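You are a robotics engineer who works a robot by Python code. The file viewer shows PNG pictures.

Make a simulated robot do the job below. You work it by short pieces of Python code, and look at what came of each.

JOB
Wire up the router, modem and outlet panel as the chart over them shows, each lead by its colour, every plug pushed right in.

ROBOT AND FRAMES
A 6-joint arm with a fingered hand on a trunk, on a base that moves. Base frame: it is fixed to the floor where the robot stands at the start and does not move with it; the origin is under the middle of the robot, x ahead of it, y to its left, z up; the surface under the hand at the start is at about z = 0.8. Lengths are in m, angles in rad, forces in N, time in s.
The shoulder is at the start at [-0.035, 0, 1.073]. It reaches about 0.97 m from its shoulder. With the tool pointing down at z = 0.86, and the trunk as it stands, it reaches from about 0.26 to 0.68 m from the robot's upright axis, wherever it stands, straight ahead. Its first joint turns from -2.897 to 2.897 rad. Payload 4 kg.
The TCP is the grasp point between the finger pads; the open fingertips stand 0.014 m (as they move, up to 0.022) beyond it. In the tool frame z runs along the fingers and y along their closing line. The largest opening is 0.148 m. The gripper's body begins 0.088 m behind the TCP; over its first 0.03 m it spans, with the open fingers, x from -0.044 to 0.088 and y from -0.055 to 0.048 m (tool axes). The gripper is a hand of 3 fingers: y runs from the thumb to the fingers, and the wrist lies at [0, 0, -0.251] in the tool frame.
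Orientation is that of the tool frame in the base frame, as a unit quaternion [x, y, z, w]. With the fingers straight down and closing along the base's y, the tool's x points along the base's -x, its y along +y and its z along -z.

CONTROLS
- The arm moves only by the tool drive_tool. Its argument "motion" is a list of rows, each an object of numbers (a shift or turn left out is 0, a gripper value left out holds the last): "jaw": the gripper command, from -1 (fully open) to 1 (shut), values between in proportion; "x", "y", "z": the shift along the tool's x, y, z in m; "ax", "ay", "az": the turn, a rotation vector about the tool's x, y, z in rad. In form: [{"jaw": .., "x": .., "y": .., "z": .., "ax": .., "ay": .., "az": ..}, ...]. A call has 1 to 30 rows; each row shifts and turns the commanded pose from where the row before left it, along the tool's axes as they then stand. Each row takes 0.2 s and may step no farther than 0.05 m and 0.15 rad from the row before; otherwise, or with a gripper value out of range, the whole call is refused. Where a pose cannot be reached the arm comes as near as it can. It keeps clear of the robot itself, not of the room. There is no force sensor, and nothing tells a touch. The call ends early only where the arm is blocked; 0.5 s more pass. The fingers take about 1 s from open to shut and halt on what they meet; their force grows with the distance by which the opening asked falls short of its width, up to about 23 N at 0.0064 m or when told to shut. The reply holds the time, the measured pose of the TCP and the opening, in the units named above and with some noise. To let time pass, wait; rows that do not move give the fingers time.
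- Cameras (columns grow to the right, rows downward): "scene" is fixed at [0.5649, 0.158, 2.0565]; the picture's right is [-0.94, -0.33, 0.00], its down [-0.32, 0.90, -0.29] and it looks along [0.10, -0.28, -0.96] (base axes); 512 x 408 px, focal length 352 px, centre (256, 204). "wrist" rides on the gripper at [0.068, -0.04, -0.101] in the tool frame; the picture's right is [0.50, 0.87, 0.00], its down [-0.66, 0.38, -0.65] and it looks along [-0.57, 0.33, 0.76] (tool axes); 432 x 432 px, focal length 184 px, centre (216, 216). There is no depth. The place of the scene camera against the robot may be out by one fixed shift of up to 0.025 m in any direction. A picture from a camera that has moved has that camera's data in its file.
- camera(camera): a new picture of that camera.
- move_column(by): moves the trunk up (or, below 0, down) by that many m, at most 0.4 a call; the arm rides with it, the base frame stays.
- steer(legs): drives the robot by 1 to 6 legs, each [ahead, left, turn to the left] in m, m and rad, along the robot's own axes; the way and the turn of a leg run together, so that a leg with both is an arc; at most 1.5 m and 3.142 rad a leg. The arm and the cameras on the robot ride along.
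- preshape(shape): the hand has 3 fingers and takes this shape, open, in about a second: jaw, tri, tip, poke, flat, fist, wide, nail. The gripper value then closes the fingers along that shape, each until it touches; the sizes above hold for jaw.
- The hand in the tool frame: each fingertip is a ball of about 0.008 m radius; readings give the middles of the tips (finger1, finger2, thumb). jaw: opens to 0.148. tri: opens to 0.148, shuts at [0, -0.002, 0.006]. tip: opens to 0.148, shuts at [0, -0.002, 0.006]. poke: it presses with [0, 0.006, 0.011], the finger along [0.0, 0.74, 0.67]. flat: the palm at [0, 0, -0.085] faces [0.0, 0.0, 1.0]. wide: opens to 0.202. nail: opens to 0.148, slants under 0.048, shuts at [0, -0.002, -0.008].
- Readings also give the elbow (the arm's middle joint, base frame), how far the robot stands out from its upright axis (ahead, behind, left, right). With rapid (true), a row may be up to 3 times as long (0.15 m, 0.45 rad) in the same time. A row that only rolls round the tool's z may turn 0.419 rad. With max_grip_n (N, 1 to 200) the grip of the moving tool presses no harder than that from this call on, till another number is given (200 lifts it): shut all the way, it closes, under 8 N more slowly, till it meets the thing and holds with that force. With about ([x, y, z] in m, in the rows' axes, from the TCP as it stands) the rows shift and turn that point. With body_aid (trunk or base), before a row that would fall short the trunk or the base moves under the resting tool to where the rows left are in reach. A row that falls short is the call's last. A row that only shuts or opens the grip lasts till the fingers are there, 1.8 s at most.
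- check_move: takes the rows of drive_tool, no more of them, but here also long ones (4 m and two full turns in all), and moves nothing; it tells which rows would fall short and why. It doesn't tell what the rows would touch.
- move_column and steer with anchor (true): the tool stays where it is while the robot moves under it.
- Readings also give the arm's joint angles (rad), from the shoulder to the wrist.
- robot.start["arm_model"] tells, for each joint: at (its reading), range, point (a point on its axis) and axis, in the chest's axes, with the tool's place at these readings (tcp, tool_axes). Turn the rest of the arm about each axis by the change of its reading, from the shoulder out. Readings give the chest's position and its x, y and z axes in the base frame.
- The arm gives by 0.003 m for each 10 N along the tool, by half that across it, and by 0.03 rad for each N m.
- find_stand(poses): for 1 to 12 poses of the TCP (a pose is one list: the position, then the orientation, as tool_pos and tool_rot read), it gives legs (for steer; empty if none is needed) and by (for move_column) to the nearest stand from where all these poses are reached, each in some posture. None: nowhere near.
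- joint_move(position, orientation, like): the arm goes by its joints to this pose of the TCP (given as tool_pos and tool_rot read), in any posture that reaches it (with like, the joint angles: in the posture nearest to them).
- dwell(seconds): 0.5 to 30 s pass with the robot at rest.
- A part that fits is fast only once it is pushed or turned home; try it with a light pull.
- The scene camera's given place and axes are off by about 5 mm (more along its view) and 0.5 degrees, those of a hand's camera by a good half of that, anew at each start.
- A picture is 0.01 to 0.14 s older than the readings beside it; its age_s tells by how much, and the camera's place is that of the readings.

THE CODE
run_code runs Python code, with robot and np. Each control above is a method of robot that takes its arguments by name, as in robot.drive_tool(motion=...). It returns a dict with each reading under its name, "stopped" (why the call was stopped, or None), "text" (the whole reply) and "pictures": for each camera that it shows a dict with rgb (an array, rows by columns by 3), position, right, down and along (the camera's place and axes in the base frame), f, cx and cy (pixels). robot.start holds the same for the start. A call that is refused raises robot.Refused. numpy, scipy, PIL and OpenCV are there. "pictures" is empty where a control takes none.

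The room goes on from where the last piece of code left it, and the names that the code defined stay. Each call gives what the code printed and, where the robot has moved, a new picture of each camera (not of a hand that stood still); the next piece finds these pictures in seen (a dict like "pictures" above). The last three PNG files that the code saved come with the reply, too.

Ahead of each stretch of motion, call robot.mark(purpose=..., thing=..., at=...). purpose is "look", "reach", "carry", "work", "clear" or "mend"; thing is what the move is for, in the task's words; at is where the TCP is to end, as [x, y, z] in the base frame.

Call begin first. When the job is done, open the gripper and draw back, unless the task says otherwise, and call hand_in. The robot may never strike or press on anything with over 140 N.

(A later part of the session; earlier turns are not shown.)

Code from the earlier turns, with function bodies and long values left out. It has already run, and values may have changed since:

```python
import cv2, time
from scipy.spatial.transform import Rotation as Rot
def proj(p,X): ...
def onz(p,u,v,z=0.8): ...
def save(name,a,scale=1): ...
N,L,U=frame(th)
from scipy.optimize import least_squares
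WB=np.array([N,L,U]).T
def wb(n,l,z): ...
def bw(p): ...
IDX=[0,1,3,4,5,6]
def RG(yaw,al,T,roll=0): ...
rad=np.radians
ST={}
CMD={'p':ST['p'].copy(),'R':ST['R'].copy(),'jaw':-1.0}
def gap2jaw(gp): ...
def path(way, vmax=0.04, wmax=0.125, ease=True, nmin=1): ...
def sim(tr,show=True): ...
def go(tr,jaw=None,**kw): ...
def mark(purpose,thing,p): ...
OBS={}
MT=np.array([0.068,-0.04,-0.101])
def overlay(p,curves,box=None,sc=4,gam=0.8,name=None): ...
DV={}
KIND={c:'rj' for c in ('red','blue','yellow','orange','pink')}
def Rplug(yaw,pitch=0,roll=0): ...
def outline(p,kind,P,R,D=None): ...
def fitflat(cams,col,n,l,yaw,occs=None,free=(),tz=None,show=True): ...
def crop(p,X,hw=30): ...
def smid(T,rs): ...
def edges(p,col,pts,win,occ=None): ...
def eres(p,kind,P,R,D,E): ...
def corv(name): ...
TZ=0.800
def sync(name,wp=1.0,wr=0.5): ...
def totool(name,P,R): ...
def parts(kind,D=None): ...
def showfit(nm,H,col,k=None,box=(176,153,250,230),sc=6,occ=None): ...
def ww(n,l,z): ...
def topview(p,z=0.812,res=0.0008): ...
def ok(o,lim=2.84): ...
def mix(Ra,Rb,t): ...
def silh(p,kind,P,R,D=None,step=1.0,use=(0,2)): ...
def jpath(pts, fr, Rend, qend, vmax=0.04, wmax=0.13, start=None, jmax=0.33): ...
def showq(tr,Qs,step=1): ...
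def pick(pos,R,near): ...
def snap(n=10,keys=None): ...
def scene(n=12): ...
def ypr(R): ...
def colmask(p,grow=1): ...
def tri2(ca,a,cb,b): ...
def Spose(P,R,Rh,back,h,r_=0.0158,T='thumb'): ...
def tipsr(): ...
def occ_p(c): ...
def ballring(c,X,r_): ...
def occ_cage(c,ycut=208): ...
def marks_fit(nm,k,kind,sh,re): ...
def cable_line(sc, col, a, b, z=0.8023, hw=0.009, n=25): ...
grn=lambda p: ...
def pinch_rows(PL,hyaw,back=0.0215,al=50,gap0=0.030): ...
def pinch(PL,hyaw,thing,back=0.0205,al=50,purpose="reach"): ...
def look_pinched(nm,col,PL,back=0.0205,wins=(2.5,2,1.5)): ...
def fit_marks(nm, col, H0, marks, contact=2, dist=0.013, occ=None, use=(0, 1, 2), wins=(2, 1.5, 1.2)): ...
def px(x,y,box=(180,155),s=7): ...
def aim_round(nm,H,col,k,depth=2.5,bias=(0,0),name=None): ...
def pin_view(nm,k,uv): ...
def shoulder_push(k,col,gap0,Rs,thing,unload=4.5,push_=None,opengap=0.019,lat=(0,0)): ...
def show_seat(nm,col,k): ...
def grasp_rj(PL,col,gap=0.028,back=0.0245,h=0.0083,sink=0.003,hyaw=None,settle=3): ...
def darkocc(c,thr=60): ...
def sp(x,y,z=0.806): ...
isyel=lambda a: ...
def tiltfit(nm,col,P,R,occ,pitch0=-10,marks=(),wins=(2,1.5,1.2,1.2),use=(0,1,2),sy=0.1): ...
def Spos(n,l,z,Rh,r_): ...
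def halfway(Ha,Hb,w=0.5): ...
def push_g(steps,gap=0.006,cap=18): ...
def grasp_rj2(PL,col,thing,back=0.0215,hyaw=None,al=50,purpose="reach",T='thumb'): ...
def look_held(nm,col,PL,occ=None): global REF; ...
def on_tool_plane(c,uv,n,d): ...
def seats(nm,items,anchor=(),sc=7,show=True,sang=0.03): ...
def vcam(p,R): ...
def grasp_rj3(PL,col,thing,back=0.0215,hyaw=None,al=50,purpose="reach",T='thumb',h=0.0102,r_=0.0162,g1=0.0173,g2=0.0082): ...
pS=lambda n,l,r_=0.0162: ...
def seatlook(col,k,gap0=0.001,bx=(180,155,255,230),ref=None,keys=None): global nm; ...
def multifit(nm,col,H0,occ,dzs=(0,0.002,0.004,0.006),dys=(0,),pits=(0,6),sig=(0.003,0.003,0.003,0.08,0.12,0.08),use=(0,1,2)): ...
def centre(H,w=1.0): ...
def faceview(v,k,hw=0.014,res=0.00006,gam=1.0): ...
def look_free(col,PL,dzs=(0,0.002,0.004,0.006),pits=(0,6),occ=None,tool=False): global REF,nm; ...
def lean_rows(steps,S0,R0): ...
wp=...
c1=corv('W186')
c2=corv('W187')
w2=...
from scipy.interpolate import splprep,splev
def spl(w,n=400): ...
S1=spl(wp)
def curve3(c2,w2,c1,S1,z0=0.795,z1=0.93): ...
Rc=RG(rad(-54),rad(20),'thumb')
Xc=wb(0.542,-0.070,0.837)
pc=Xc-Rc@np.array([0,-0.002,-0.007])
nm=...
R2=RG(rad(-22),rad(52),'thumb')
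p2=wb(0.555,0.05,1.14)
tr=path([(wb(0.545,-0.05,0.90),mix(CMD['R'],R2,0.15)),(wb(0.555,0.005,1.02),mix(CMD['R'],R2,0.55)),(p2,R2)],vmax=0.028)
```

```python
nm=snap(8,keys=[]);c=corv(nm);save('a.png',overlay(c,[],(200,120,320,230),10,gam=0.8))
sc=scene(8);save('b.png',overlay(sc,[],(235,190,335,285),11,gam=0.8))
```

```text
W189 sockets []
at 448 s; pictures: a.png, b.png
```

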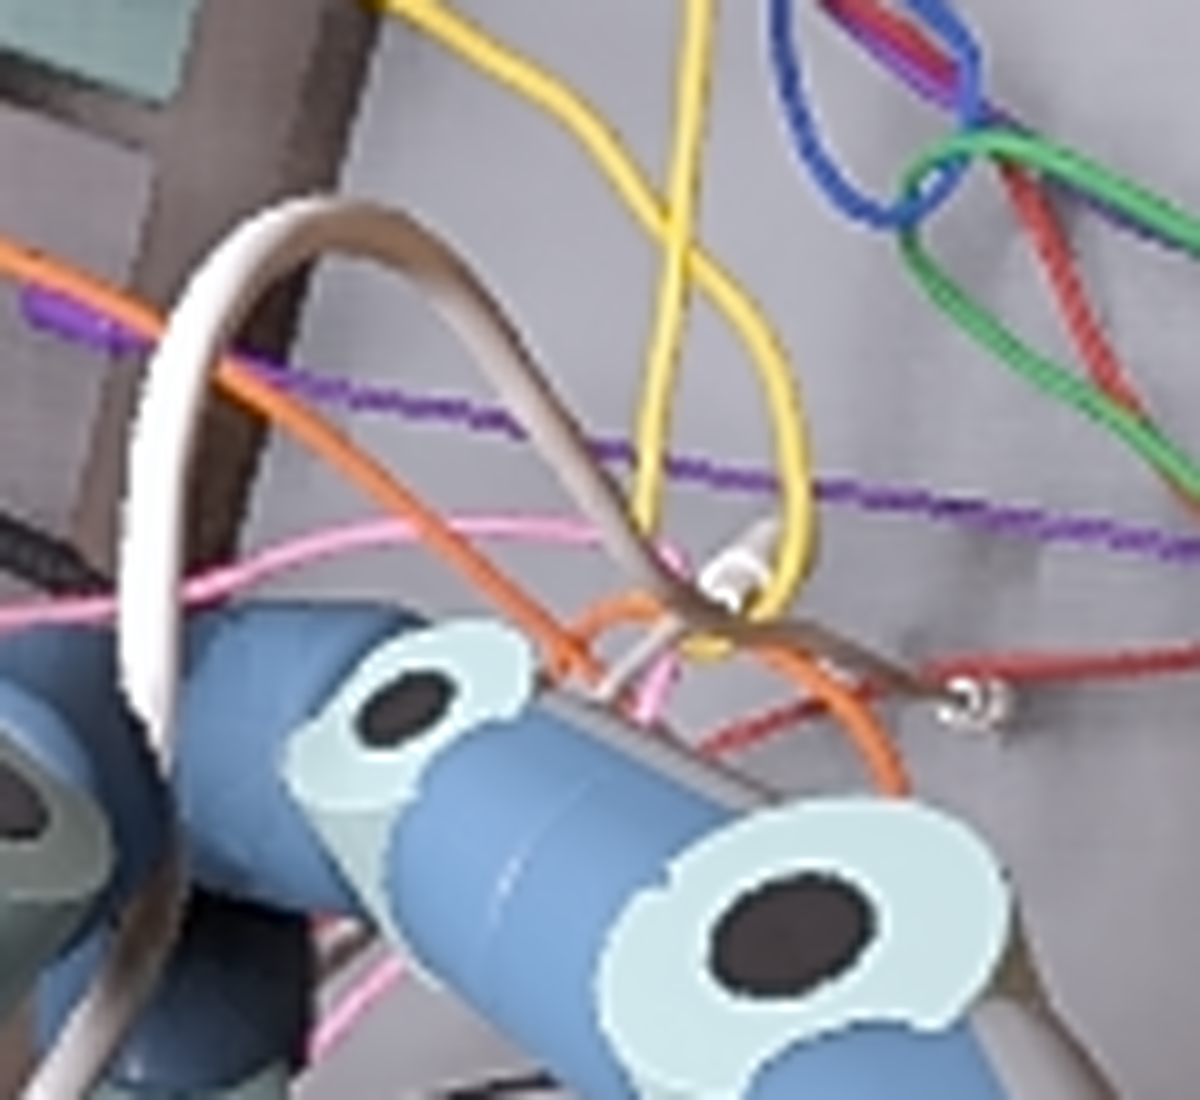

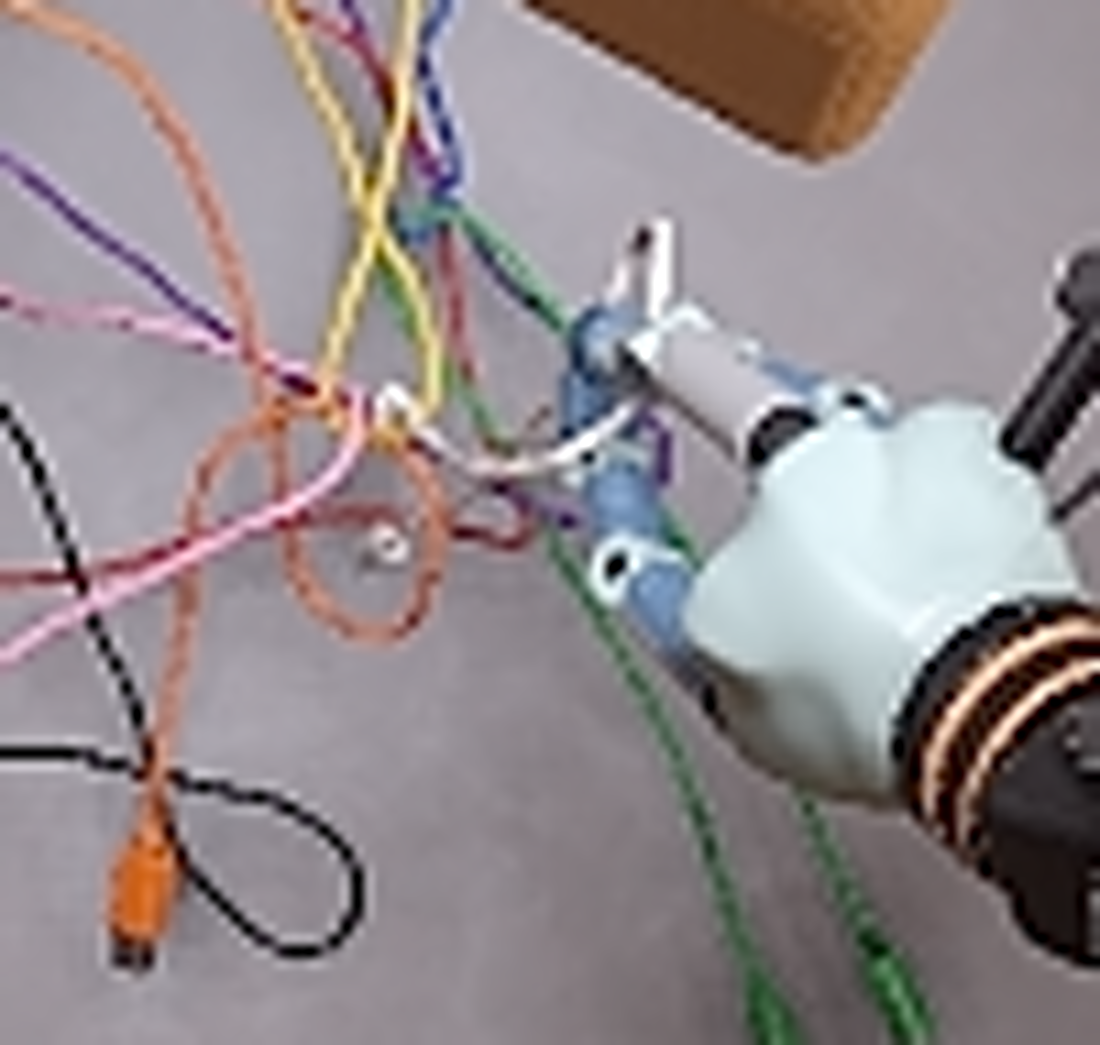

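```python
R1=RG(rad(-15),rad(68),'thumb');R2=RG(rad(0),rad(72),'thumb');R3=RG(rad(5),rad(72),'thumb')
tr=path([(wb(0.555,0.075,1.215),R1),(wb(0.535,0.17,1.24),R2),(wb(0.56,0.30,1.24),R2),(wb(0.675,0.355,1.235),R3)],vmax=0.028)
o=sim(tr);print(ok(o))
```

```text
[[-0.25 -0.3   2.25 -1.32  0.53 -1.52  0.    0.56  0.05  1.16  0.36  0.12  1.3 ]
 [-0.27 -0.35  2.26 -1.45  0.54 -1.43  0.    0.56  0.06  1.19  0.35  0.13  1.31]
 [-0.31 -0.38  2.29 -1.63  0.56 -1.29  0.    0.56  0.07  1.21  0.34  0.13  1.31]
 [-0.34 -0.4   2.31 -1.73  0.55 -1.22  0.    0.55  0.08  1.22  0.33  0.14  1.31]
 [-0.39 -0.43  2.32 -1.75  0.54 -1.22  0.    0.55  0.11  1.23  0.32  0.14  1.32]
 [-0.46 -0.44  2.33 -1.77  0.55 -1.22  0.    0.54  0.14  1.24  0.31  0.16  1.32]
 [-0.53 -0.44  2.33 -1.82  0.56 -1.19  0.    0.54  0.16  1.24  0.3   0.17  1.32]
 [-0.63 -0.41  2.32 -1.79  0.64 -1.2   0.    0.53  0.19  1.24  0.29  0.19  1.32]
 [-0.72 -0.35  2.28 -1.76  0.73 -1.2   0.    0.53  0.22  1.24  0.29  0.22  1.32]
 [-0.79 -0.28  2.22 -1.73  0.8  -1.19  0.    0.54  0.25  1.24  0.3   0.25  1.32]
 [-0.84 -0.21  2.16 -1.72  0.84 -1.19  0.    0.55  0.28  1.24  0.31  0.28  1.32]
 [-0.85 -0.16  2.1  -1.71  0.86 -1.2   0.    0.56  0.3   1.24  0.32  0.3   1.32]
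 [-0.84 -0.11  2.06 -1.72  0.83 -1.2   0.    0.57  0.31  1.24  0.33  0.31  1.32]
 [-0.81 -0.06  2.   -1.73  0.79 -1.21  0.    0.59  0.32  1.24  0.35  0.32  1.32]
 [-0.78 -0.01  1.93 -1.74  0.74 -1.22  0.    0.62  0.34  1.24  0.38  0.32  1.32]
 [-0.74  0.06  1.85 -1.75  0.68 -1.23  0.    0.64  0.35  1.24  0.41  0.33  1.31]
 [-0.71  0.1   1.78 -1.75  0.64 -1.25  0.    0.67  0.35  1.24  0.43  0.33  1.31]
 [-0.7   0.12  1.75 -1.75  0.62 -1.26  0.    0.68  0.35  1.24  0.44  0.33  1.31]]
True
at 448 s; pictures: none, as the robot has not moved
```

```python
go(tr);tipsr()
nm=snap(6,keys=[]);c=corv(nm);save('a.png',overlay(c,[],(150,100,400,300),5,gam=0.8))
sc=scene(6);save('b.png',overlay(sc,[],(170,210,300,340),8,gam=0.8))
```

```text
t 452.5 at [0.6781 0.3548 1.2357] err mm [ 3.0961 -0.1592  0.7   ] rot err deg [-0.36  0.06 -0.17] gap 0.0 q [-0.7    0.129  1.742 -1.738  0.625 -1.281]
gap 0.0 r [7.1 6.8 3.1] z [7.6 7.6 6.2]
W190 sockets ['STREET', 'AERIAL']
at 459 s; pictures: scene, wrist, a.png, b.png
```

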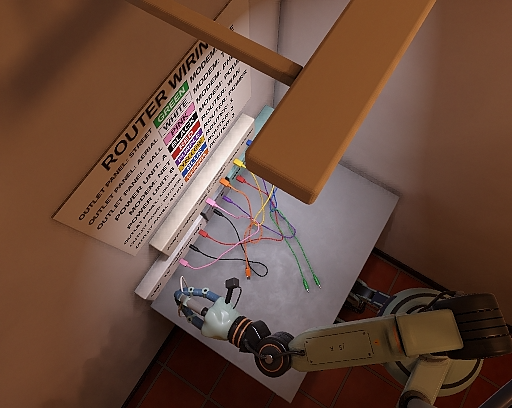

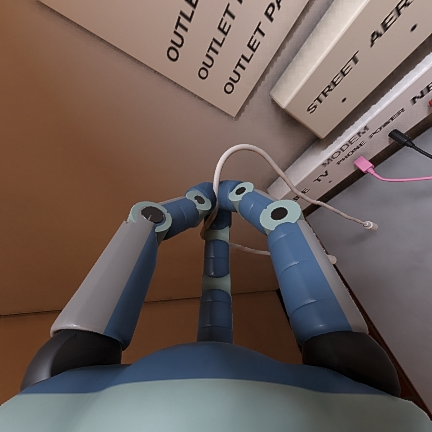

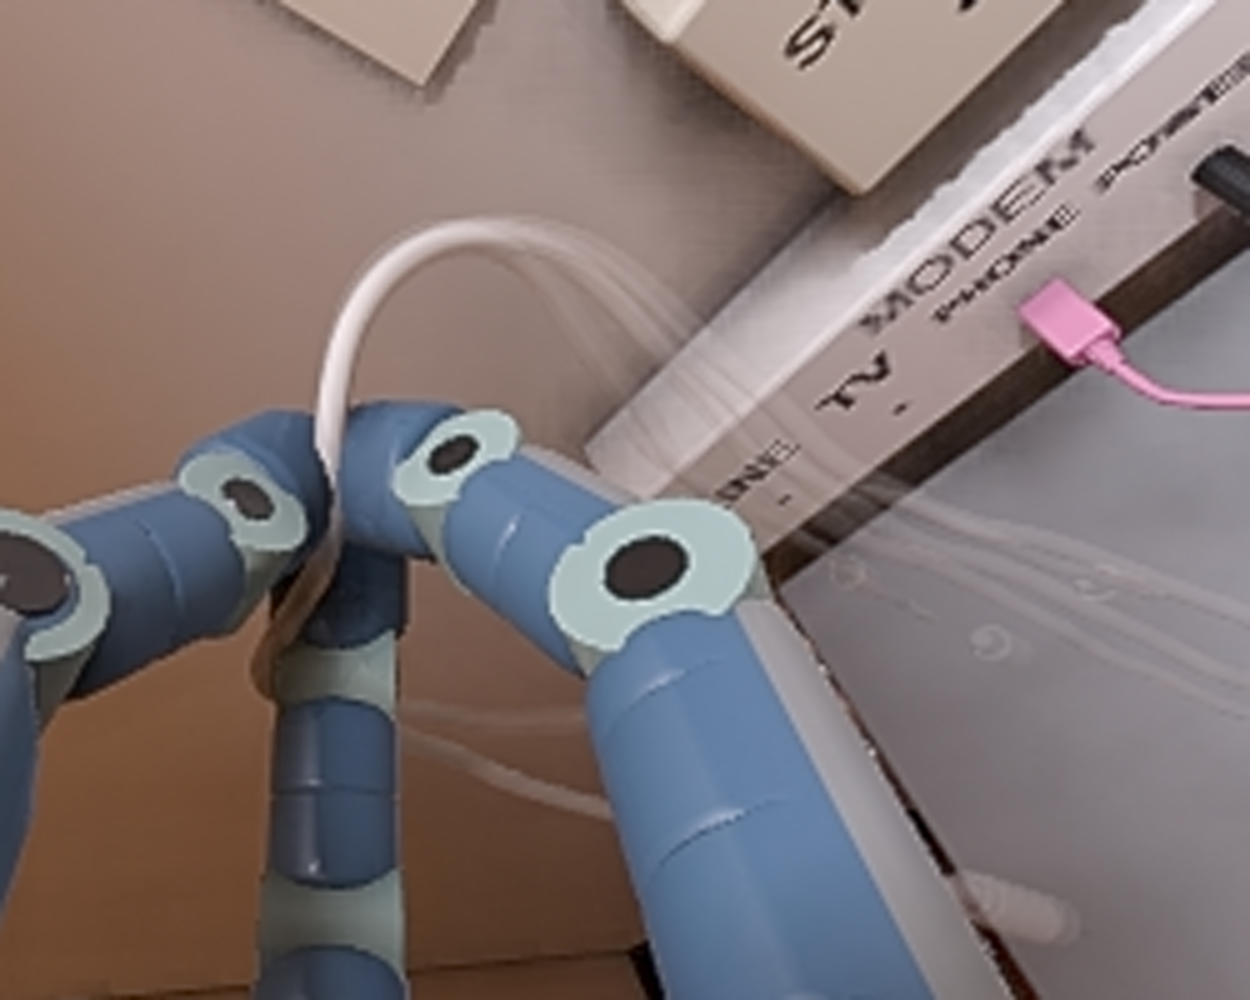

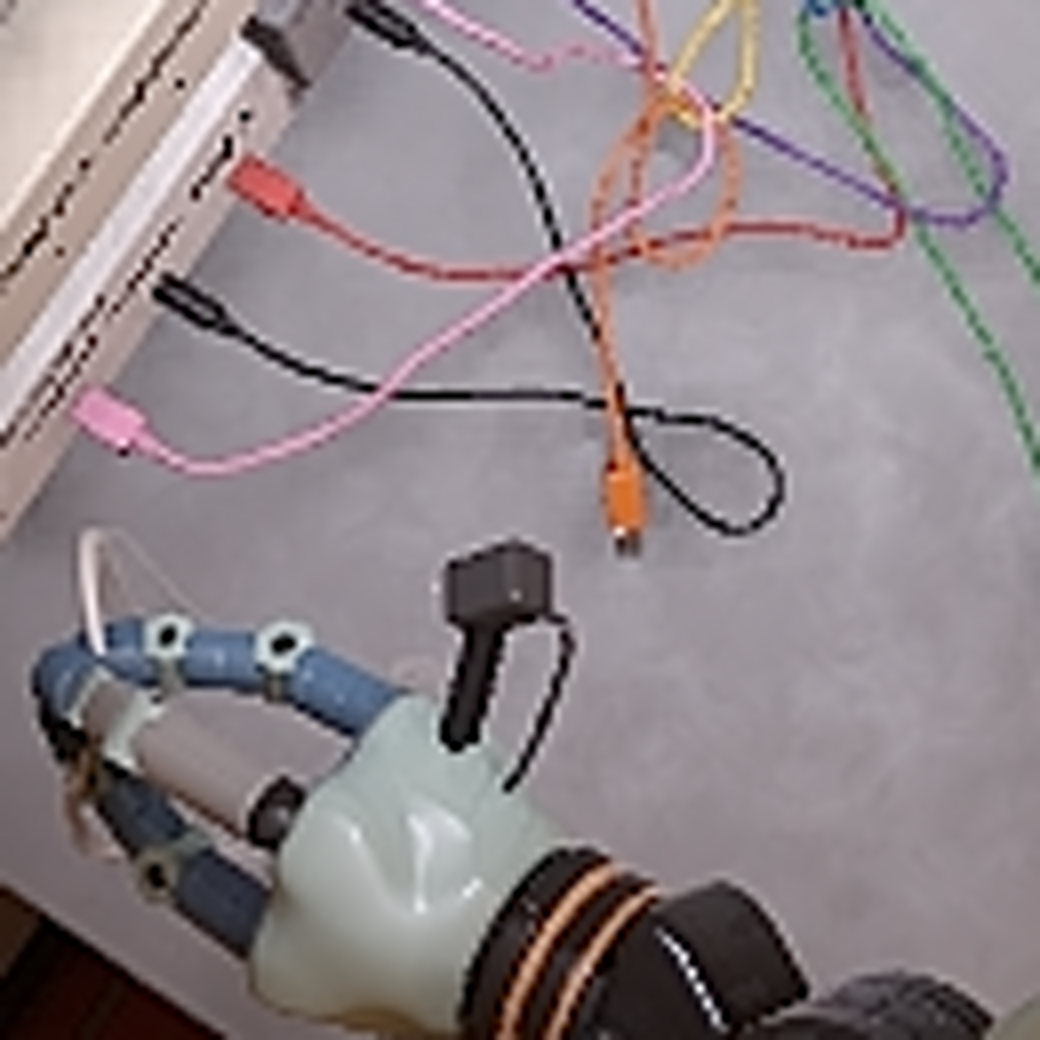

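```python
ims=[]
for i in range(8):
    r=robot.camera(camera='wrist');p=r['pictures']['wrist'];ims.append(cv2.resize(p['rgb'][130:330,220:420],None,fx=2,fy=2,interpolation=cv2.INTER_CUBIC))
save('a.png',np.vstack([np.hstack(ims[:4]),np.hstack(ims[4:])]))
c=corv(nm)
for X in [(0.70,0.32,0.87),(0.66,0.32,0.87),(0.70,0.36,0.87),(0.66,0.39,0.97),(0.66,0.35,0.97)]: print(X,((proj(c,wb(*X))-(220,130))*2).round())
```

```text
(0.7, 0.32, 0.87) [352. 189.]
(0.66, 0.32, 0.87) [391. 230.]
(0.7, 0.36, 0.87) [304. 213.]
(0.66, 0.39, 0.97) [254. 265.]
(0.66, 0.35, 0.97) [309. 240.]
at 460 s; pictures: a.png
```

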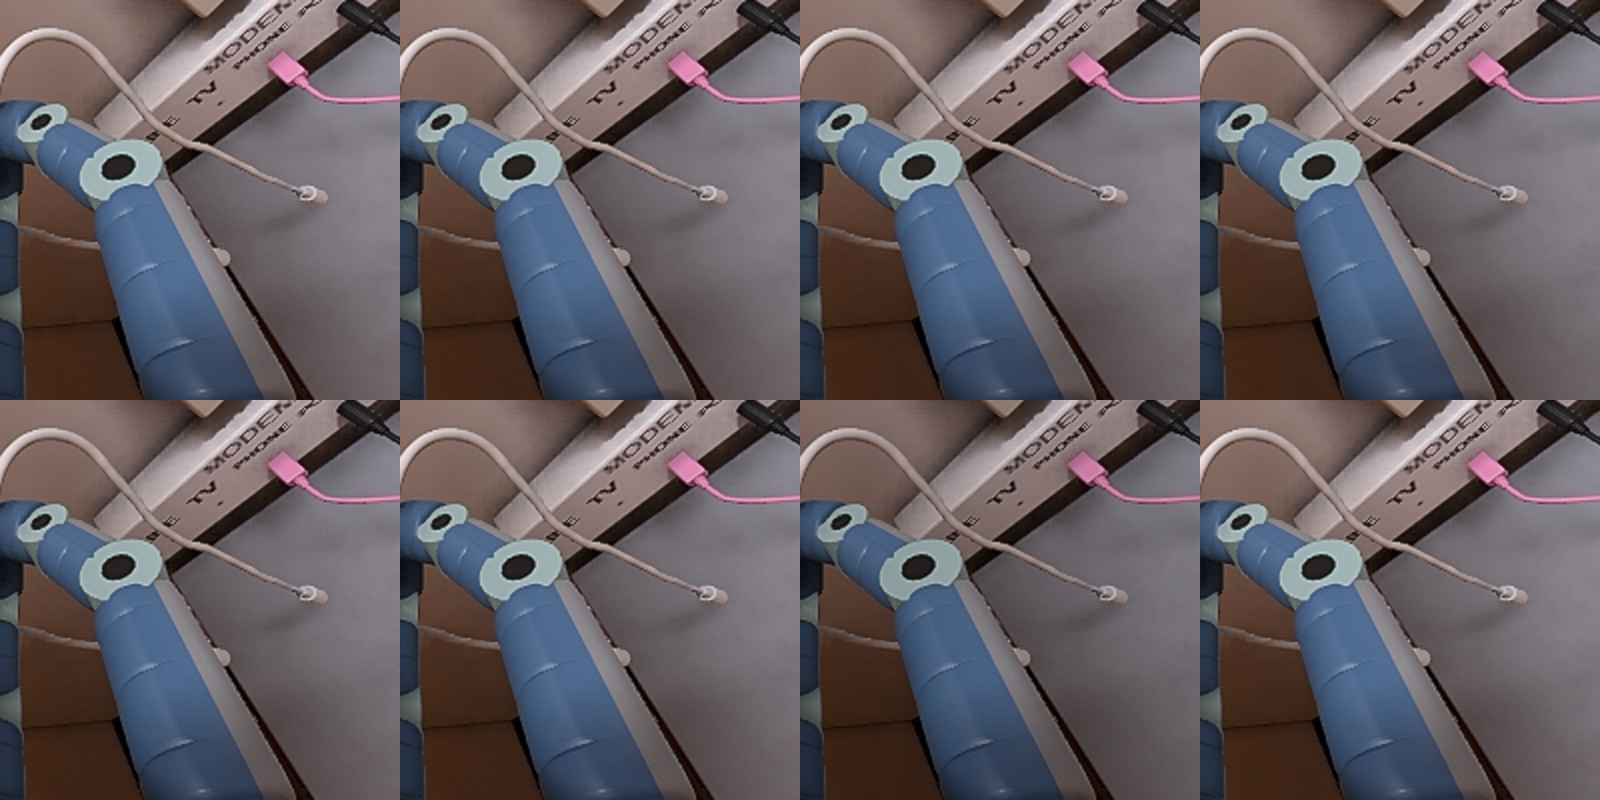

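```python
Rl=lambda y,a:RG(rad(y),rad(a),'thumb')
tr=path([(wb(0.625,0.345,1.195),Rl(5,66)),(wb(0.545,0.34,1.12),Rl(5,54)),(wb(0.43,0.337,0.985),Rl(5,34)),(wb(0.35,0.335,0.875),Rl(3,17)),(wb(0.335,0.335,0.83),Rl(3,12))],vmax=0.026)
o=sim(tr)
if ok(o): go(tr);tipsr()
```

```text
[[-0.71  0.11  1.79 -1.73  0.63 -1.26  0.    0.66  0.35  1.23  0.43  0.33  1.31]
 [-0.73  0.08  1.85 -1.7   0.64 -1.27  0.    0.64  0.35  1.21  0.41  0.33  1.3 ]
 [-0.74  0.05  1.91 -1.67  0.64 -1.27  0.    0.63  0.35  1.2   0.4   0.33  1.3 ]
 [-0.76  0.03  1.95 -1.62  0.65 -1.29  0.    0.61  0.34  1.18  0.38  0.32  1.29]
 [-0.78  0.01  2.   -1.57  0.66 -1.31  0.    0.59  0.34  1.16  0.37  0.32  1.29]
 [-0.8   0.    2.04 -1.53  0.66 -1.32  0.    0.57  0.34  1.15  0.36  0.32  1.28]
 [-0.82 -0.01  2.07 -1.48  0.67 -1.33  0.    0.55  0.34  1.13  0.35  0.32  1.27]
 [-0.84 -0.01  2.11 -1.44  0.67 -1.33  0.    0.54  0.34  1.11  0.34  0.32  1.26]
 [-0.86 -0.01  2.14 -1.4   0.66 -1.34  0.    0.52  0.34  1.09  0.33  0.32  1.25]
 [-0.87 -0.01  2.17 -1.36  0.66 -1.34  0.    0.5   0.34  1.07  0.32  0.32  1.25]
 [-0.89 -0.    2.2  -1.32  0.65 -1.34  0.    0.49  0.34  1.05  0.31  0.32  1.24]
 [-0.9   0.01  2.23 -1.29  0.64 -1.34  0.    0.47  0.34  1.04  0.31  0.32  1.22]
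 [-0.91  0.02  2.25 -1.25  0.62 -1.34  0.    0.45  0.34  1.02  0.3   0.32  1.21]
 [-0.92  0.04  2.28 -1.22  0.6  -1.33  0.    0.44  0.34  1.    0.29  0.32  1.2 ]
 [-0.93  0.06  2.3  -1.19  0.58 -1.33  0.    0.42  0.34  0.98  0.29  0.33  1.19]
 [-0.94  0.09  2.32 -1.15  0.56 -1.33  0.    0.41  0.34  0.96  0.28  0.33  1.18]
 [-0.94  0.12  2.33 -1.12  0.54 -1.33  0.    0.39  0.34  0.94  0.28  0.33  1.16]
 [-0.95  0.15  2.35 -1.08  0.51 -1.33  0.    0.38  0.34  0.92  0.28  0.33  1.15]
 [-0.95  0.19  2.36 -1.05  0.47 -1.33  0.    0.36  0.34  0.9   0.28  0.33  1.13]
 [-0.94  0.24  2.36 -1.02  0.43 -1.34  0.    0.35  0.34  0.88  0.28  0.33  1.12]
 [-0.93  0.29  2.36 -1.02  0.39 -1.33  0.    0.34  0.33  0.85  0.28  0.33  1.1 ]
 [-0.91  0.34  2.36 -1.02  0.35 -1.32  0.    0.34  0.33  0.84  0.28  0.33  1.08]
 [-0.91  0.36  2.35 -1.02  0.34 -1.32  0.    0.34  0.34  0.83  0.28  0.33  1.08]]
t 464.7 at [0.3366 0.3349 0.8288] err mm [ 1.6285 -0.095  -1.2   ] rot err deg [-0.06 -0.24 -0.07] gap 0.0 q [-0.909  0.361  2.354 -1.042  0.34  -1.304]
gap 0.0 r [7.1 6.8 3.1] z [7.6 7.6 6.2]
at 465 s; pictures: scene, wrist
```

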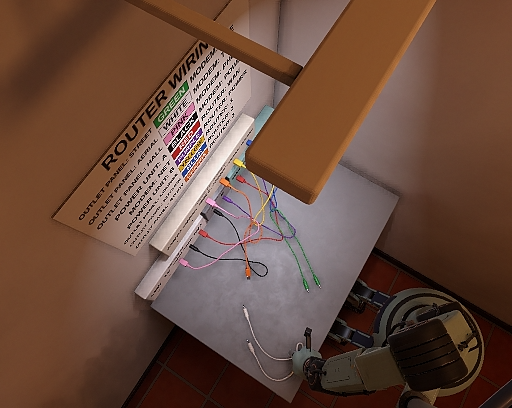

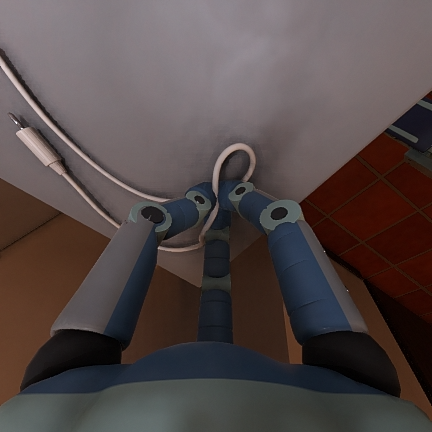

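```python
p0,R0=CMD['p'].copy(),CMD['R'].copy()
mark("clear","white lead",p0+ww(15,-10,75))
go([(p0+ww(0,0,-3),R0),(p0+ww(0,0,-2),R0),(p0+ww(0,0,15),R0),(p0+ww(5,-3,45),R0),(p0+ww(15,-10,75),R0)],jaw=gap2jaw(0.05),max_grip_n=200)
sc=scene(16);save('a.png',topview(sc))
```

```text
t 466.7 at [0.351  0.3259 0.9051] err mm [0.9238 0.7644 0.1   ] rot err deg [-0.3   0.22 -0.  ] gap 0.0507 q [-0.885  0.162  2.316 -0.623  0.497 -1.78 ]
at 467 s; pictures: scene, wrist, a.png
```

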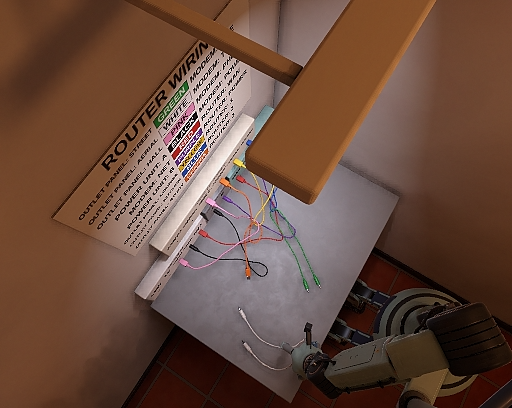

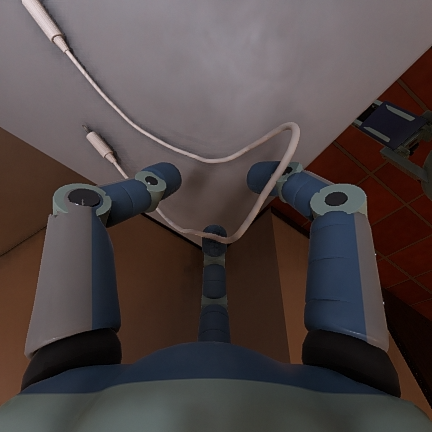

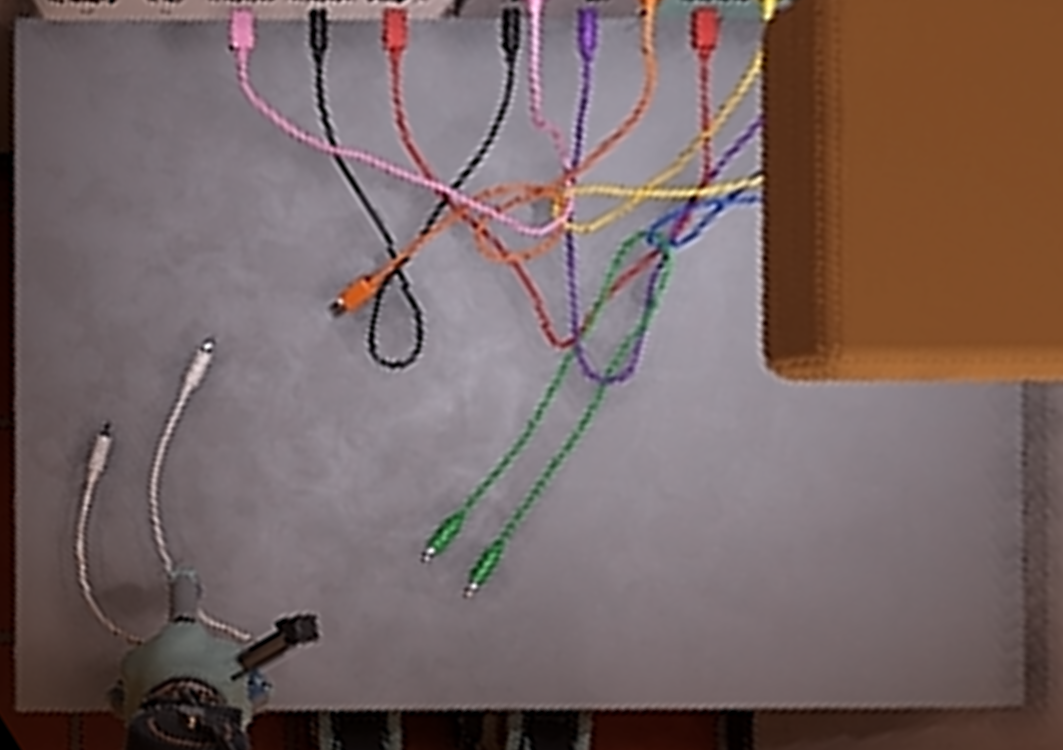

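```python
p0,R0=CMD['p'].copy(),CMD['R'].copy();R1=RG(rad(3),rad(-3),'thumb')
tr=[(p0+ww(4,0,-8),mix(R0,R1,0.4)),(p0+ww(8,0,-14),mix(R0,R1,0.8)),(p0+ww(10,0,-15),R1),(p0+ww(10,0,-15),R1)]
if ok(sim(tr)):
    go(tr,jaw=gap2jaw(0.12));tipsr()
```

```text
[[-0.82  0.2   2.26 -0.4   0.53 -2.04  0.    0.35  0.33  0.9   0.33  0.32  1.15]
 [-0.77  0.24  2.19 -0.21  0.6  -2.26  0.    0.36  0.33  0.89  0.36  0.33  1.14]
 [-0.74  0.27  2.15 -0.13  0.65 -2.35  0.    0.36  0.33  0.89  0.37  0.33  1.14]
 [-0.74  0.27  2.15 -0.13  0.65 -2.35  0.    0.36  0.33  0.89  0.37  0.33  1.14]]
t 467.9 at [0.362  0.3245 0.8893] err mm [ 1.91   -0.6992 -0.7   ] rot err deg [-0.18 -0.01 -0.16] gap 0.1198 q [-0.74   0.271  2.143 -0.136  0.649 -2.344]
gap 0.1198 r [67.9 68.3 68.2] z [5.9 5.4 6.3]
at 468 s; pictures: scene, wrist
```

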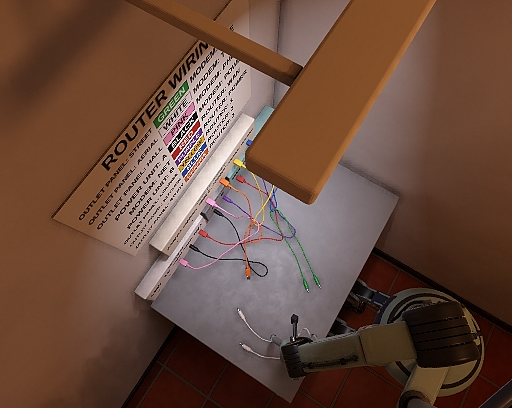

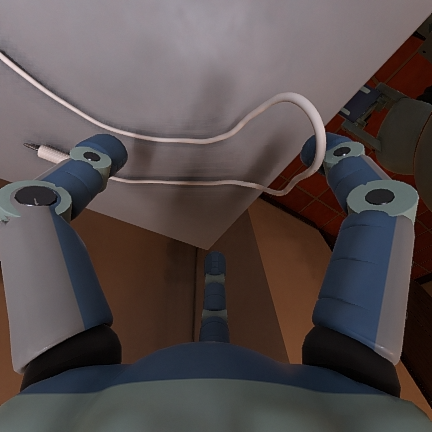

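```python
p0,R0=CMD['p'].copy(),CMD['R'].copy();f1=p0+R0@ST['tips'][0];out=R0@np.array([0.866,0.5,0]);out[2]=0;out/=np.linalg.norm(out)
ax=np.cross(U,-out);tr=[]
for a,o_,dz in ((7,8,-4),(14,18,-8),(20,28,-10),(22,34,-10)):
    R=Rot.from_rotvec(ax*rad(a)).as_matrix()@R0;tr.append((f1+out*o_/1000+U*dz/1000-R@np.array([0.071,0.041,0.006]),R))
print(bw(f1),[bw(p+R@np.array([0,-0.082,0.006])) for p,R in tr[-1:]],[bw(p+R@np.array([-0.071,0.041,0.006])) for p,R in tr[-1:]]);o=sim(tr);print(ok(o))
```

```text
[0.3293 0.2645 0.8859] [array([0.4276, 0.3014, 0.8239])] [array([0.3023, 0.368 , 0.8298])]
[[-0.77  0.37  2.04 -0.17  0.78 -2.29  0.    0.36  0.33  0.88  0.39  0.36  1.12]
 [-0.77  0.44  1.99 -0.21  0.88 -2.25  0.    0.36  0.32  0.86  0.4   0.37  1.1 ]
 [-0.78  0.5   1.95 -0.23  0.96 -2.22  0.    0.35  0.31  0.85  0.4   0.39  1.08]
 [-0.78  0.52  1.94 -0.23  0.99 -2.22  0.    0.35  0.3   0.85  0.4   0.39  1.08]]
True
at 468 s; pictures: none, as the robot has not moved
```

```python
tr=[(p+U*0.010*(i+1)/4,R) for i,(p,R) in enumerate(tr)]
mark("clear","white lead",tr[-1][0]);go(tr,jaw=-1.0);tipsr()
```

```text
t 469.3 at [0.3498 0.303  0.8586] err mm [ 0.5137 -0.1852 -0.0764] rot err deg [-0.36  0.06 -0.1 ] gap 0.148 q [-0.782  0.501  1.934 -0.229  1.016 -2.217]
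gap 0.148 r [82.1 81.8 82.2] z [6.6 6.5 6.7]
at 469 s; pictures: scene, wrist
```

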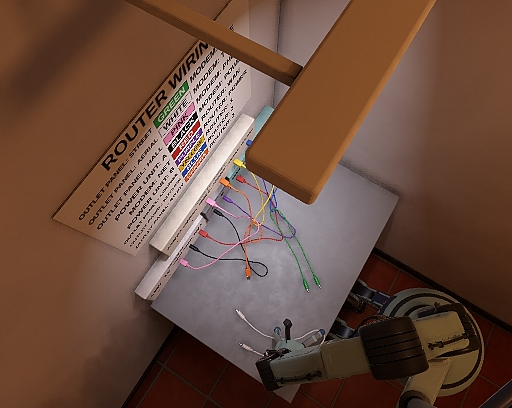

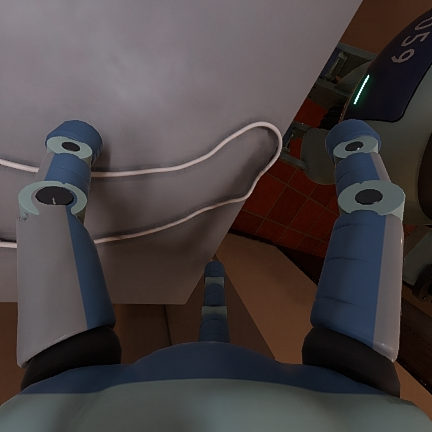

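```python
PO2=fitflat([sc],'orange',0.604,0.208,rad(127))[:2]
Rg=RG(rad(114),rad(31),'f1');pg=Spose(*PO2,Rg,0.0215,0.013,0.0178,'f1');ph=pg+U*0.042+ww(-12,-8,0)
qe=pick(ph,Rg,ST['q']);print(qe[IDX],'wrist',bw(pg-0.251*Rg[:,2]),'cam',bw(pg+Rg@MT))
tr,Qs=jpath([wb(0.375,0.295,0.92),wb(0.48,0.24,0.945),ph+ww(-15,0,25),ph],[0.08,0.55,0.97,1.0],Rg,qe);showq(tr,Qs,1)
if ok(sim(tr,False)):
    mark("reach","orange lead's second plug",pg);go(tr,jaw=[None,None,gap2jaw(0.028)]+[None]*(len(tr)-3))
    nm=snap(12,keys=[]);print(nm);c=corv(nm);save('a.png',overlay(c,outline(c,'rj',*PO2),crop(c,PO2[0]-PO2[1][:,0]*0.015,50),9,gam=0.7))
```

```text
orange front at [0.6079 0.2041 0.8062] yaw 126.8 table 0.8 {'Lb': np.float64(27.0), 'w': np.float64(15.2), 'h': np.float64(12.3)} rms 0.118
[-0.007   0.7009  1.4413  0.5488  1.129  -1.2475] wrist [0.6715 0.073  1.0377] cam [0.5638 0.1461 0.9292]
[-0.77  0.43  1.96 -0.22  1.01 -2.21] [0.354 0.302 0.88 ] wrist [0.4  0.38 1.11] z [-0.2  -0.3  -0.93]
[-0.74  0.34  1.97 -0.19  1.01 -2.17] [0.366 0.298 0.91 ] wrist [0.41 0.36 1.15] z [-0.18 -0.24 -0.95]
[-0.69  0.31  1.96 -0.15  1.02 -2.12] [0.38  0.293 0.923] wrist [0.43 0.34 1.16] z [-0.19 -0.19 -0.96]
[-0.64  0.3   1.94 -0.11  1.02 -2.07] [0.392 0.287 0.929] wrist [0.44 0.33 1.17] z [-0.21 -0.15 -0.97]
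[-0.59  0.3   1.92 -0.07  1.03 -2.02] [0.404 0.281 0.933] wrist [0.46 0.31 1.18] z [-0.22 -0.11 -0.97]
[-0.55  0.3   1.9  -0.03  1.04 -1.97] [0.415 0.275 0.936] wrist [0.47 0.29 1.18] z [-0.24 -0.07 -0.97]
[-0.5   0.3   1.88  0.01  1.04 -1.92] [0.427 0.269 0.939] wrist [0.49 0.28 1.18] z [-0.25 -0.03 -0.97]
[-0.45  0.31  1.86  0.05  1.05 -1.87] [0.439 0.262 0.941] wrist [0.5  0.26 1.18] z [-0.26  0.01 -0.97]
[-0.41  0.31  1.84  0.1   1.06 -1.81] [0.451 0.256 0.943] wrist [0.52 0.24 1.18] z [-0.26  0.05 -0.96]
[-0.36  0.32  1.82  0.14  1.06 -1.76] [0.463 0.249 0.944] wrist [0.53 0.23 1.19] z [-0.26  0.09 -0.96]
[-0.32  0.34  1.79  0.19  1.07 -1.7 ] [0.476 0.242 0.945] wrist [0.54 0.21 1.18] z [-0.26  0.14 -0.95]
[-0.27  0.35  1.77  0.23  1.08 -1.64] [0.49  0.235 0.944] wrist [0.56 0.19 1.18] z [-0.26  0.18 -0.95]
[-0.23  0.38  1.74  0.28  1.09 -1.59] [0.504 0.226 0.942] wrist [0.57 0.17 1.18] z [-0.26  0.22 -0.94]
[-0.18  0.41  1.71  0.32  1.09 -1.53] [0.518 0.218 0.937] wrist [0.58 0.15 1.17] z [-0.25  0.27 -0.93]
[-0.14  0.44  1.68  0.37  1.1  -1.47] [0.533 0.209 0.931] wrist [0.59 0.13 1.16] z [-0.25  0.31 -0.92]
[-0.1   0.48  1.64  0.41  1.11 -1.42] [0.549 0.2   0.923] wrist [0.61 0.11 1.15] z [-0.24  0.35 -0.91]
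[-0.06  0.53  1.59  0.46  1.12 -1.36] [0.565 0.191 0.912] wrist [0.62 0.09 1.14] z [-0.22  0.4  -0.89]
[-0.02  0.6   1.53  0.51  1.12 -1.29] [0.585 0.184 0.896] wrist [0.64 0.07 1.12] z [-0.21  0.44 -0.87]
[-0.01  0.67  1.47  0.54  1.13 -1.26] [0.602 0.183 0.875] wrist [0.65 0.07 1.09] z [-0.21  0.46 -0.86]
[-0.01  0.7   1.44  0.55  1.13 -1.25] [0.607 0.183 0.865] wrist [0.66 0.06 1.08] z [-0.21  0.47 -0.86]
t 473.7 at [0.608 0.181 0.866] err mm [ 1.0395 -1.9959  1.4447] rot err deg [-0.29  0.17 -0.17] gap 0.0266 q [-0.005  0.7    1.436  0.546  1.133 -1.239]
W191 sockets ['LINE', 'TV']
view fit [ 1.5 -0.5 -2.5  0.7 -0.2  0.3  0.2 -0.4  0.6 -0.6]
W191
at 474 s; pictures: scene, wrist, a.png
```

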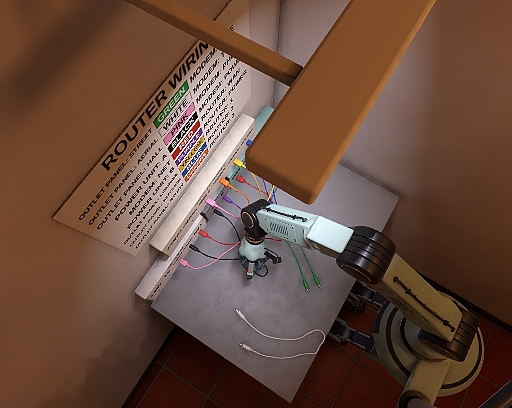

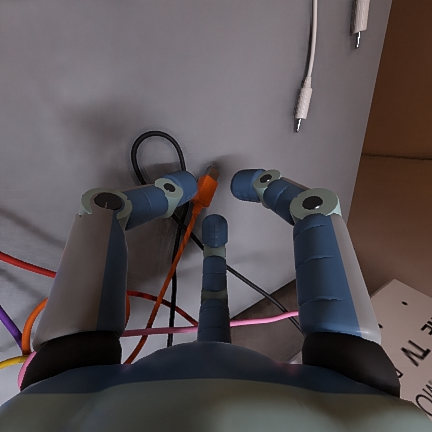

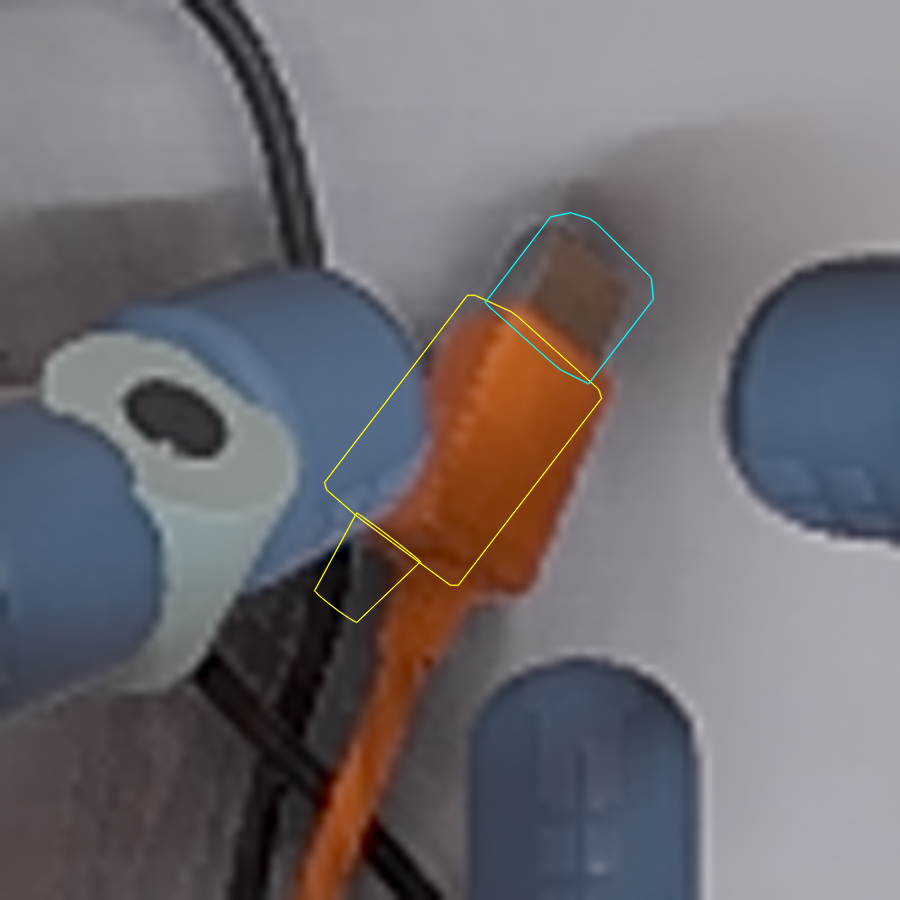

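```python
for k in [k for k in OBS if k[0]==nm]: del OBS[k]
DV.pop(nm,None);c=corv(nm);occ=colmask(c,1)
def restfit(cams,occs,col,n,l,yaw,pit,roll=0,wins=(4,3,2,1.5,1.2),use=(0,1,2),ws=None):
    # plug with its lowest point on the table
    kind=KIND[col];V=np.vstack(parts(kind));x=np.array([n,l,rad(yaw),rad(pit),rad(roll)]);sg=np.array([0.004,0.004,0.15,0.2,0.15]);x0=x.copy()
    def un(x):
        R=Rplug(x[2],x[3],x[4]);return wb(x[0],x[1],TZ-(V@R.T)[:,2].min()),R
    for win in wins:
        P,R=un(x);E=[edges(c,col,silh(c,kind,P,R,use=use),win if i==0 else min(win,1.5),o) for i,(c,o) in enumerate(zip(cams,occs))]
        s=least_squares(lambda x:np.concatenate([eres(c,kind,*un(x),None,e)*0.6 for c,e in zip(cams,E)]+[(x-x0)/sg]),x,x_scale=sg);x=s.x
    P,R=un(x);E=edges(cams[0],col,silh(cams[0],kind,P,R,use=use),1.0,occs[0]);r=eres(cams[0],kind,P,R,None,E);w=np.array([e[6] for e in E])
    return np.sum(w*np.exp(-0.5*(r/np.maximum(w,0.1)/1.5)**2)),P,R
res=[restfit([c,sc],[occ,None],'orange',0.6075,0.203,127,pit,roll) for pit in (-15,-25,-35) for roll in (-15,0,15)]
res.sort(key=lambda x:-x[0])
for s,P,R in res[:6]: print(round(s,1),bw(P),ypr(R))
_,P,R=res[0]
save('a.png',np.hstack([showfit(nm,totool(nm,P,R),'orange',None,crop(c,P-R[:,0]*0.012,35),10,occ),cv2.resize(overlay(sc,outline(sc,'rj',P,R),crop(sc,P-R[:,0]*0.012,14),25),(700,700))]))
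```

```text
90.7 [0.6076 0.2023 0.8096] [127.5 -27.4  -6.3]
90.7 [0.6076 0.2023 0.8095] [127.8 -27.1  -5.9]
89.9 [0.6076 0.2024 0.8094] [127.9 -26.9  -5. ]
89.7 [0.6077 0.2025 0.8091] [127.8 -27.1   0. ]
89.7 [0.6078 0.2025 0.809 ] [127.8 -27.    0. ]
89.5 [0.6077 0.2025 0.809 ] [127.8 -27.    0. ]
at 474 s; pictures: a.png
```

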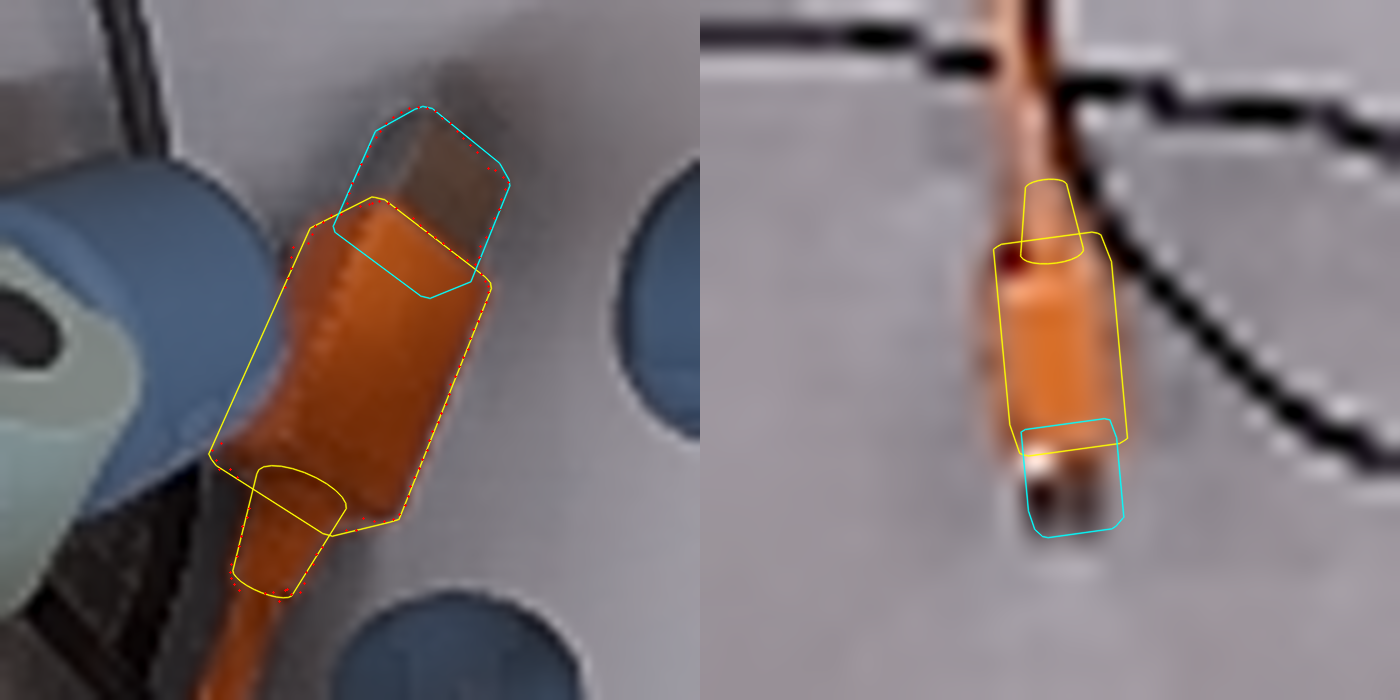

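```python
PO2=(0.5*(res[0][1]+res[3][1]),Rplug(rad(127.7),rad(-27.2),rad(-3)))
def rel_pose(PL,yr,al,rr,T,x,z,r_,y=0):
    Rh=PL[1]@WB.T@RG(rad(yr),rad(al),T,rad(rr));return PL[0]+PL[1]@np.array([x,y,z])/1000-Rh@smid(T,r_),Rh
pg,Rg=rel_pose(PO2,-7,53,-6,'f1',-21.5,1.0,0.0178);print(bw(pg),'wrist',bw(pg-0.251*Rg[:,2]),'cam',bw(pg+Rg@MT))
sync(nm,1.0)
up=PO2[1][:,2]*0.6+U*0.4;up/=np.linalg.norm(up)
tr=[(pg+up*0.026+0.25*(CMD['p']-pg-up*0.04),mix(CMD['R'],Rg,0.6)),(pg+up*0.014,Rg),(pg+up*0.004,Rg),(pg+up*0.001,Rg),(pg,Rg),(pg,Rg),(pg,Rg)]
print([bw(p).round(3) for p,R in tr],np.degrees(Rot.from_matrix(CMD['R'].T@Rg).magnitude()))
if ok(sim(tr)):
    mark("reach","orange lead's second plug",pg)
    go(tr,jaw=[gap2jaw(0.031),None,None,gap2jaw(0.0205),None,gap2jaw(0.0115),None],max_grip_n=8);tipsr()
```

```text
[0.6144 0.191  0.829 ] wrist [0.6423 0.0766 1.0506] cam [0.5478 0.1324 0.9214]
sync mm [ 0.822  -2.3851  2.3071] deg [-0.25  0.12 -0.24]
[array([0.61 , 0.192, 0.854]), array([0.612, 0.194, 0.842]), array([0.614, 0.192, 0.833]), array([0.614, 0.191, 0.83 ]), array([0.614, 0.191, 0.829]), array([0.614, 0.191, 0.829]), array([0.614, 0.191, 0.829])] 16.679114459712526
[[-0.03  0.69  1.5   0.57  1.02 -1.42  0.    0.61  0.19  0.85  0.65  0.08  1.07]
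 [-0.03  0.69  1.53  0.59  0.95 -1.55  0.    0.61  0.19  0.84  0.64  0.08  1.06]
 [-0.03  0.71  1.52  0.6   0.94 -1.56  0.    0.61  0.19  0.83  0.64  0.08  1.05]
 [-0.03  0.71  1.52  0.6   0.94 -1.57  0.    0.61  0.19  0.83  0.64  0.08  1.05]
 [-0.03  0.72  1.52  0.6   0.94 -1.57  0.    0.61  0.19  0.83  0.64  0.08  1.05]
 [-0.03  0.72  1.52  0.6   0.94 -1.57  0.    0.61  0.19  0.83  0.64  0.08  1.05]
 [-0.03  0.72  1.52  0.6   0.94 -1.57  0.    0.61  0.19  0.83  0.64  0.08  1.05]]
Traceback (most recent call last):
  File "code361", line 11, in <module>
    go(tr,jaw=[gap2jaw(0.031),None,None,gap2jaw(0.0205),None,gap2jaw(0.0115),None],max_grip_n=8);tipsr()
    ~~^^^^^^^^^^^^^^^^^^^^^^^^^^^^^^^^^^^^^^^^^^^^^^^^^^^^^^^^^^^^^^^^^^^^^^^^^^^^^^^^^^^^^^^^^^
  File "code13", line 48, in go
    r=robot.drive_tool(motion=rows[i:i+30],**kw);upd(r)
Refused: row 1 steps farther than a row can; nothing moved
at 474 s; pictures: scene, wrist
```

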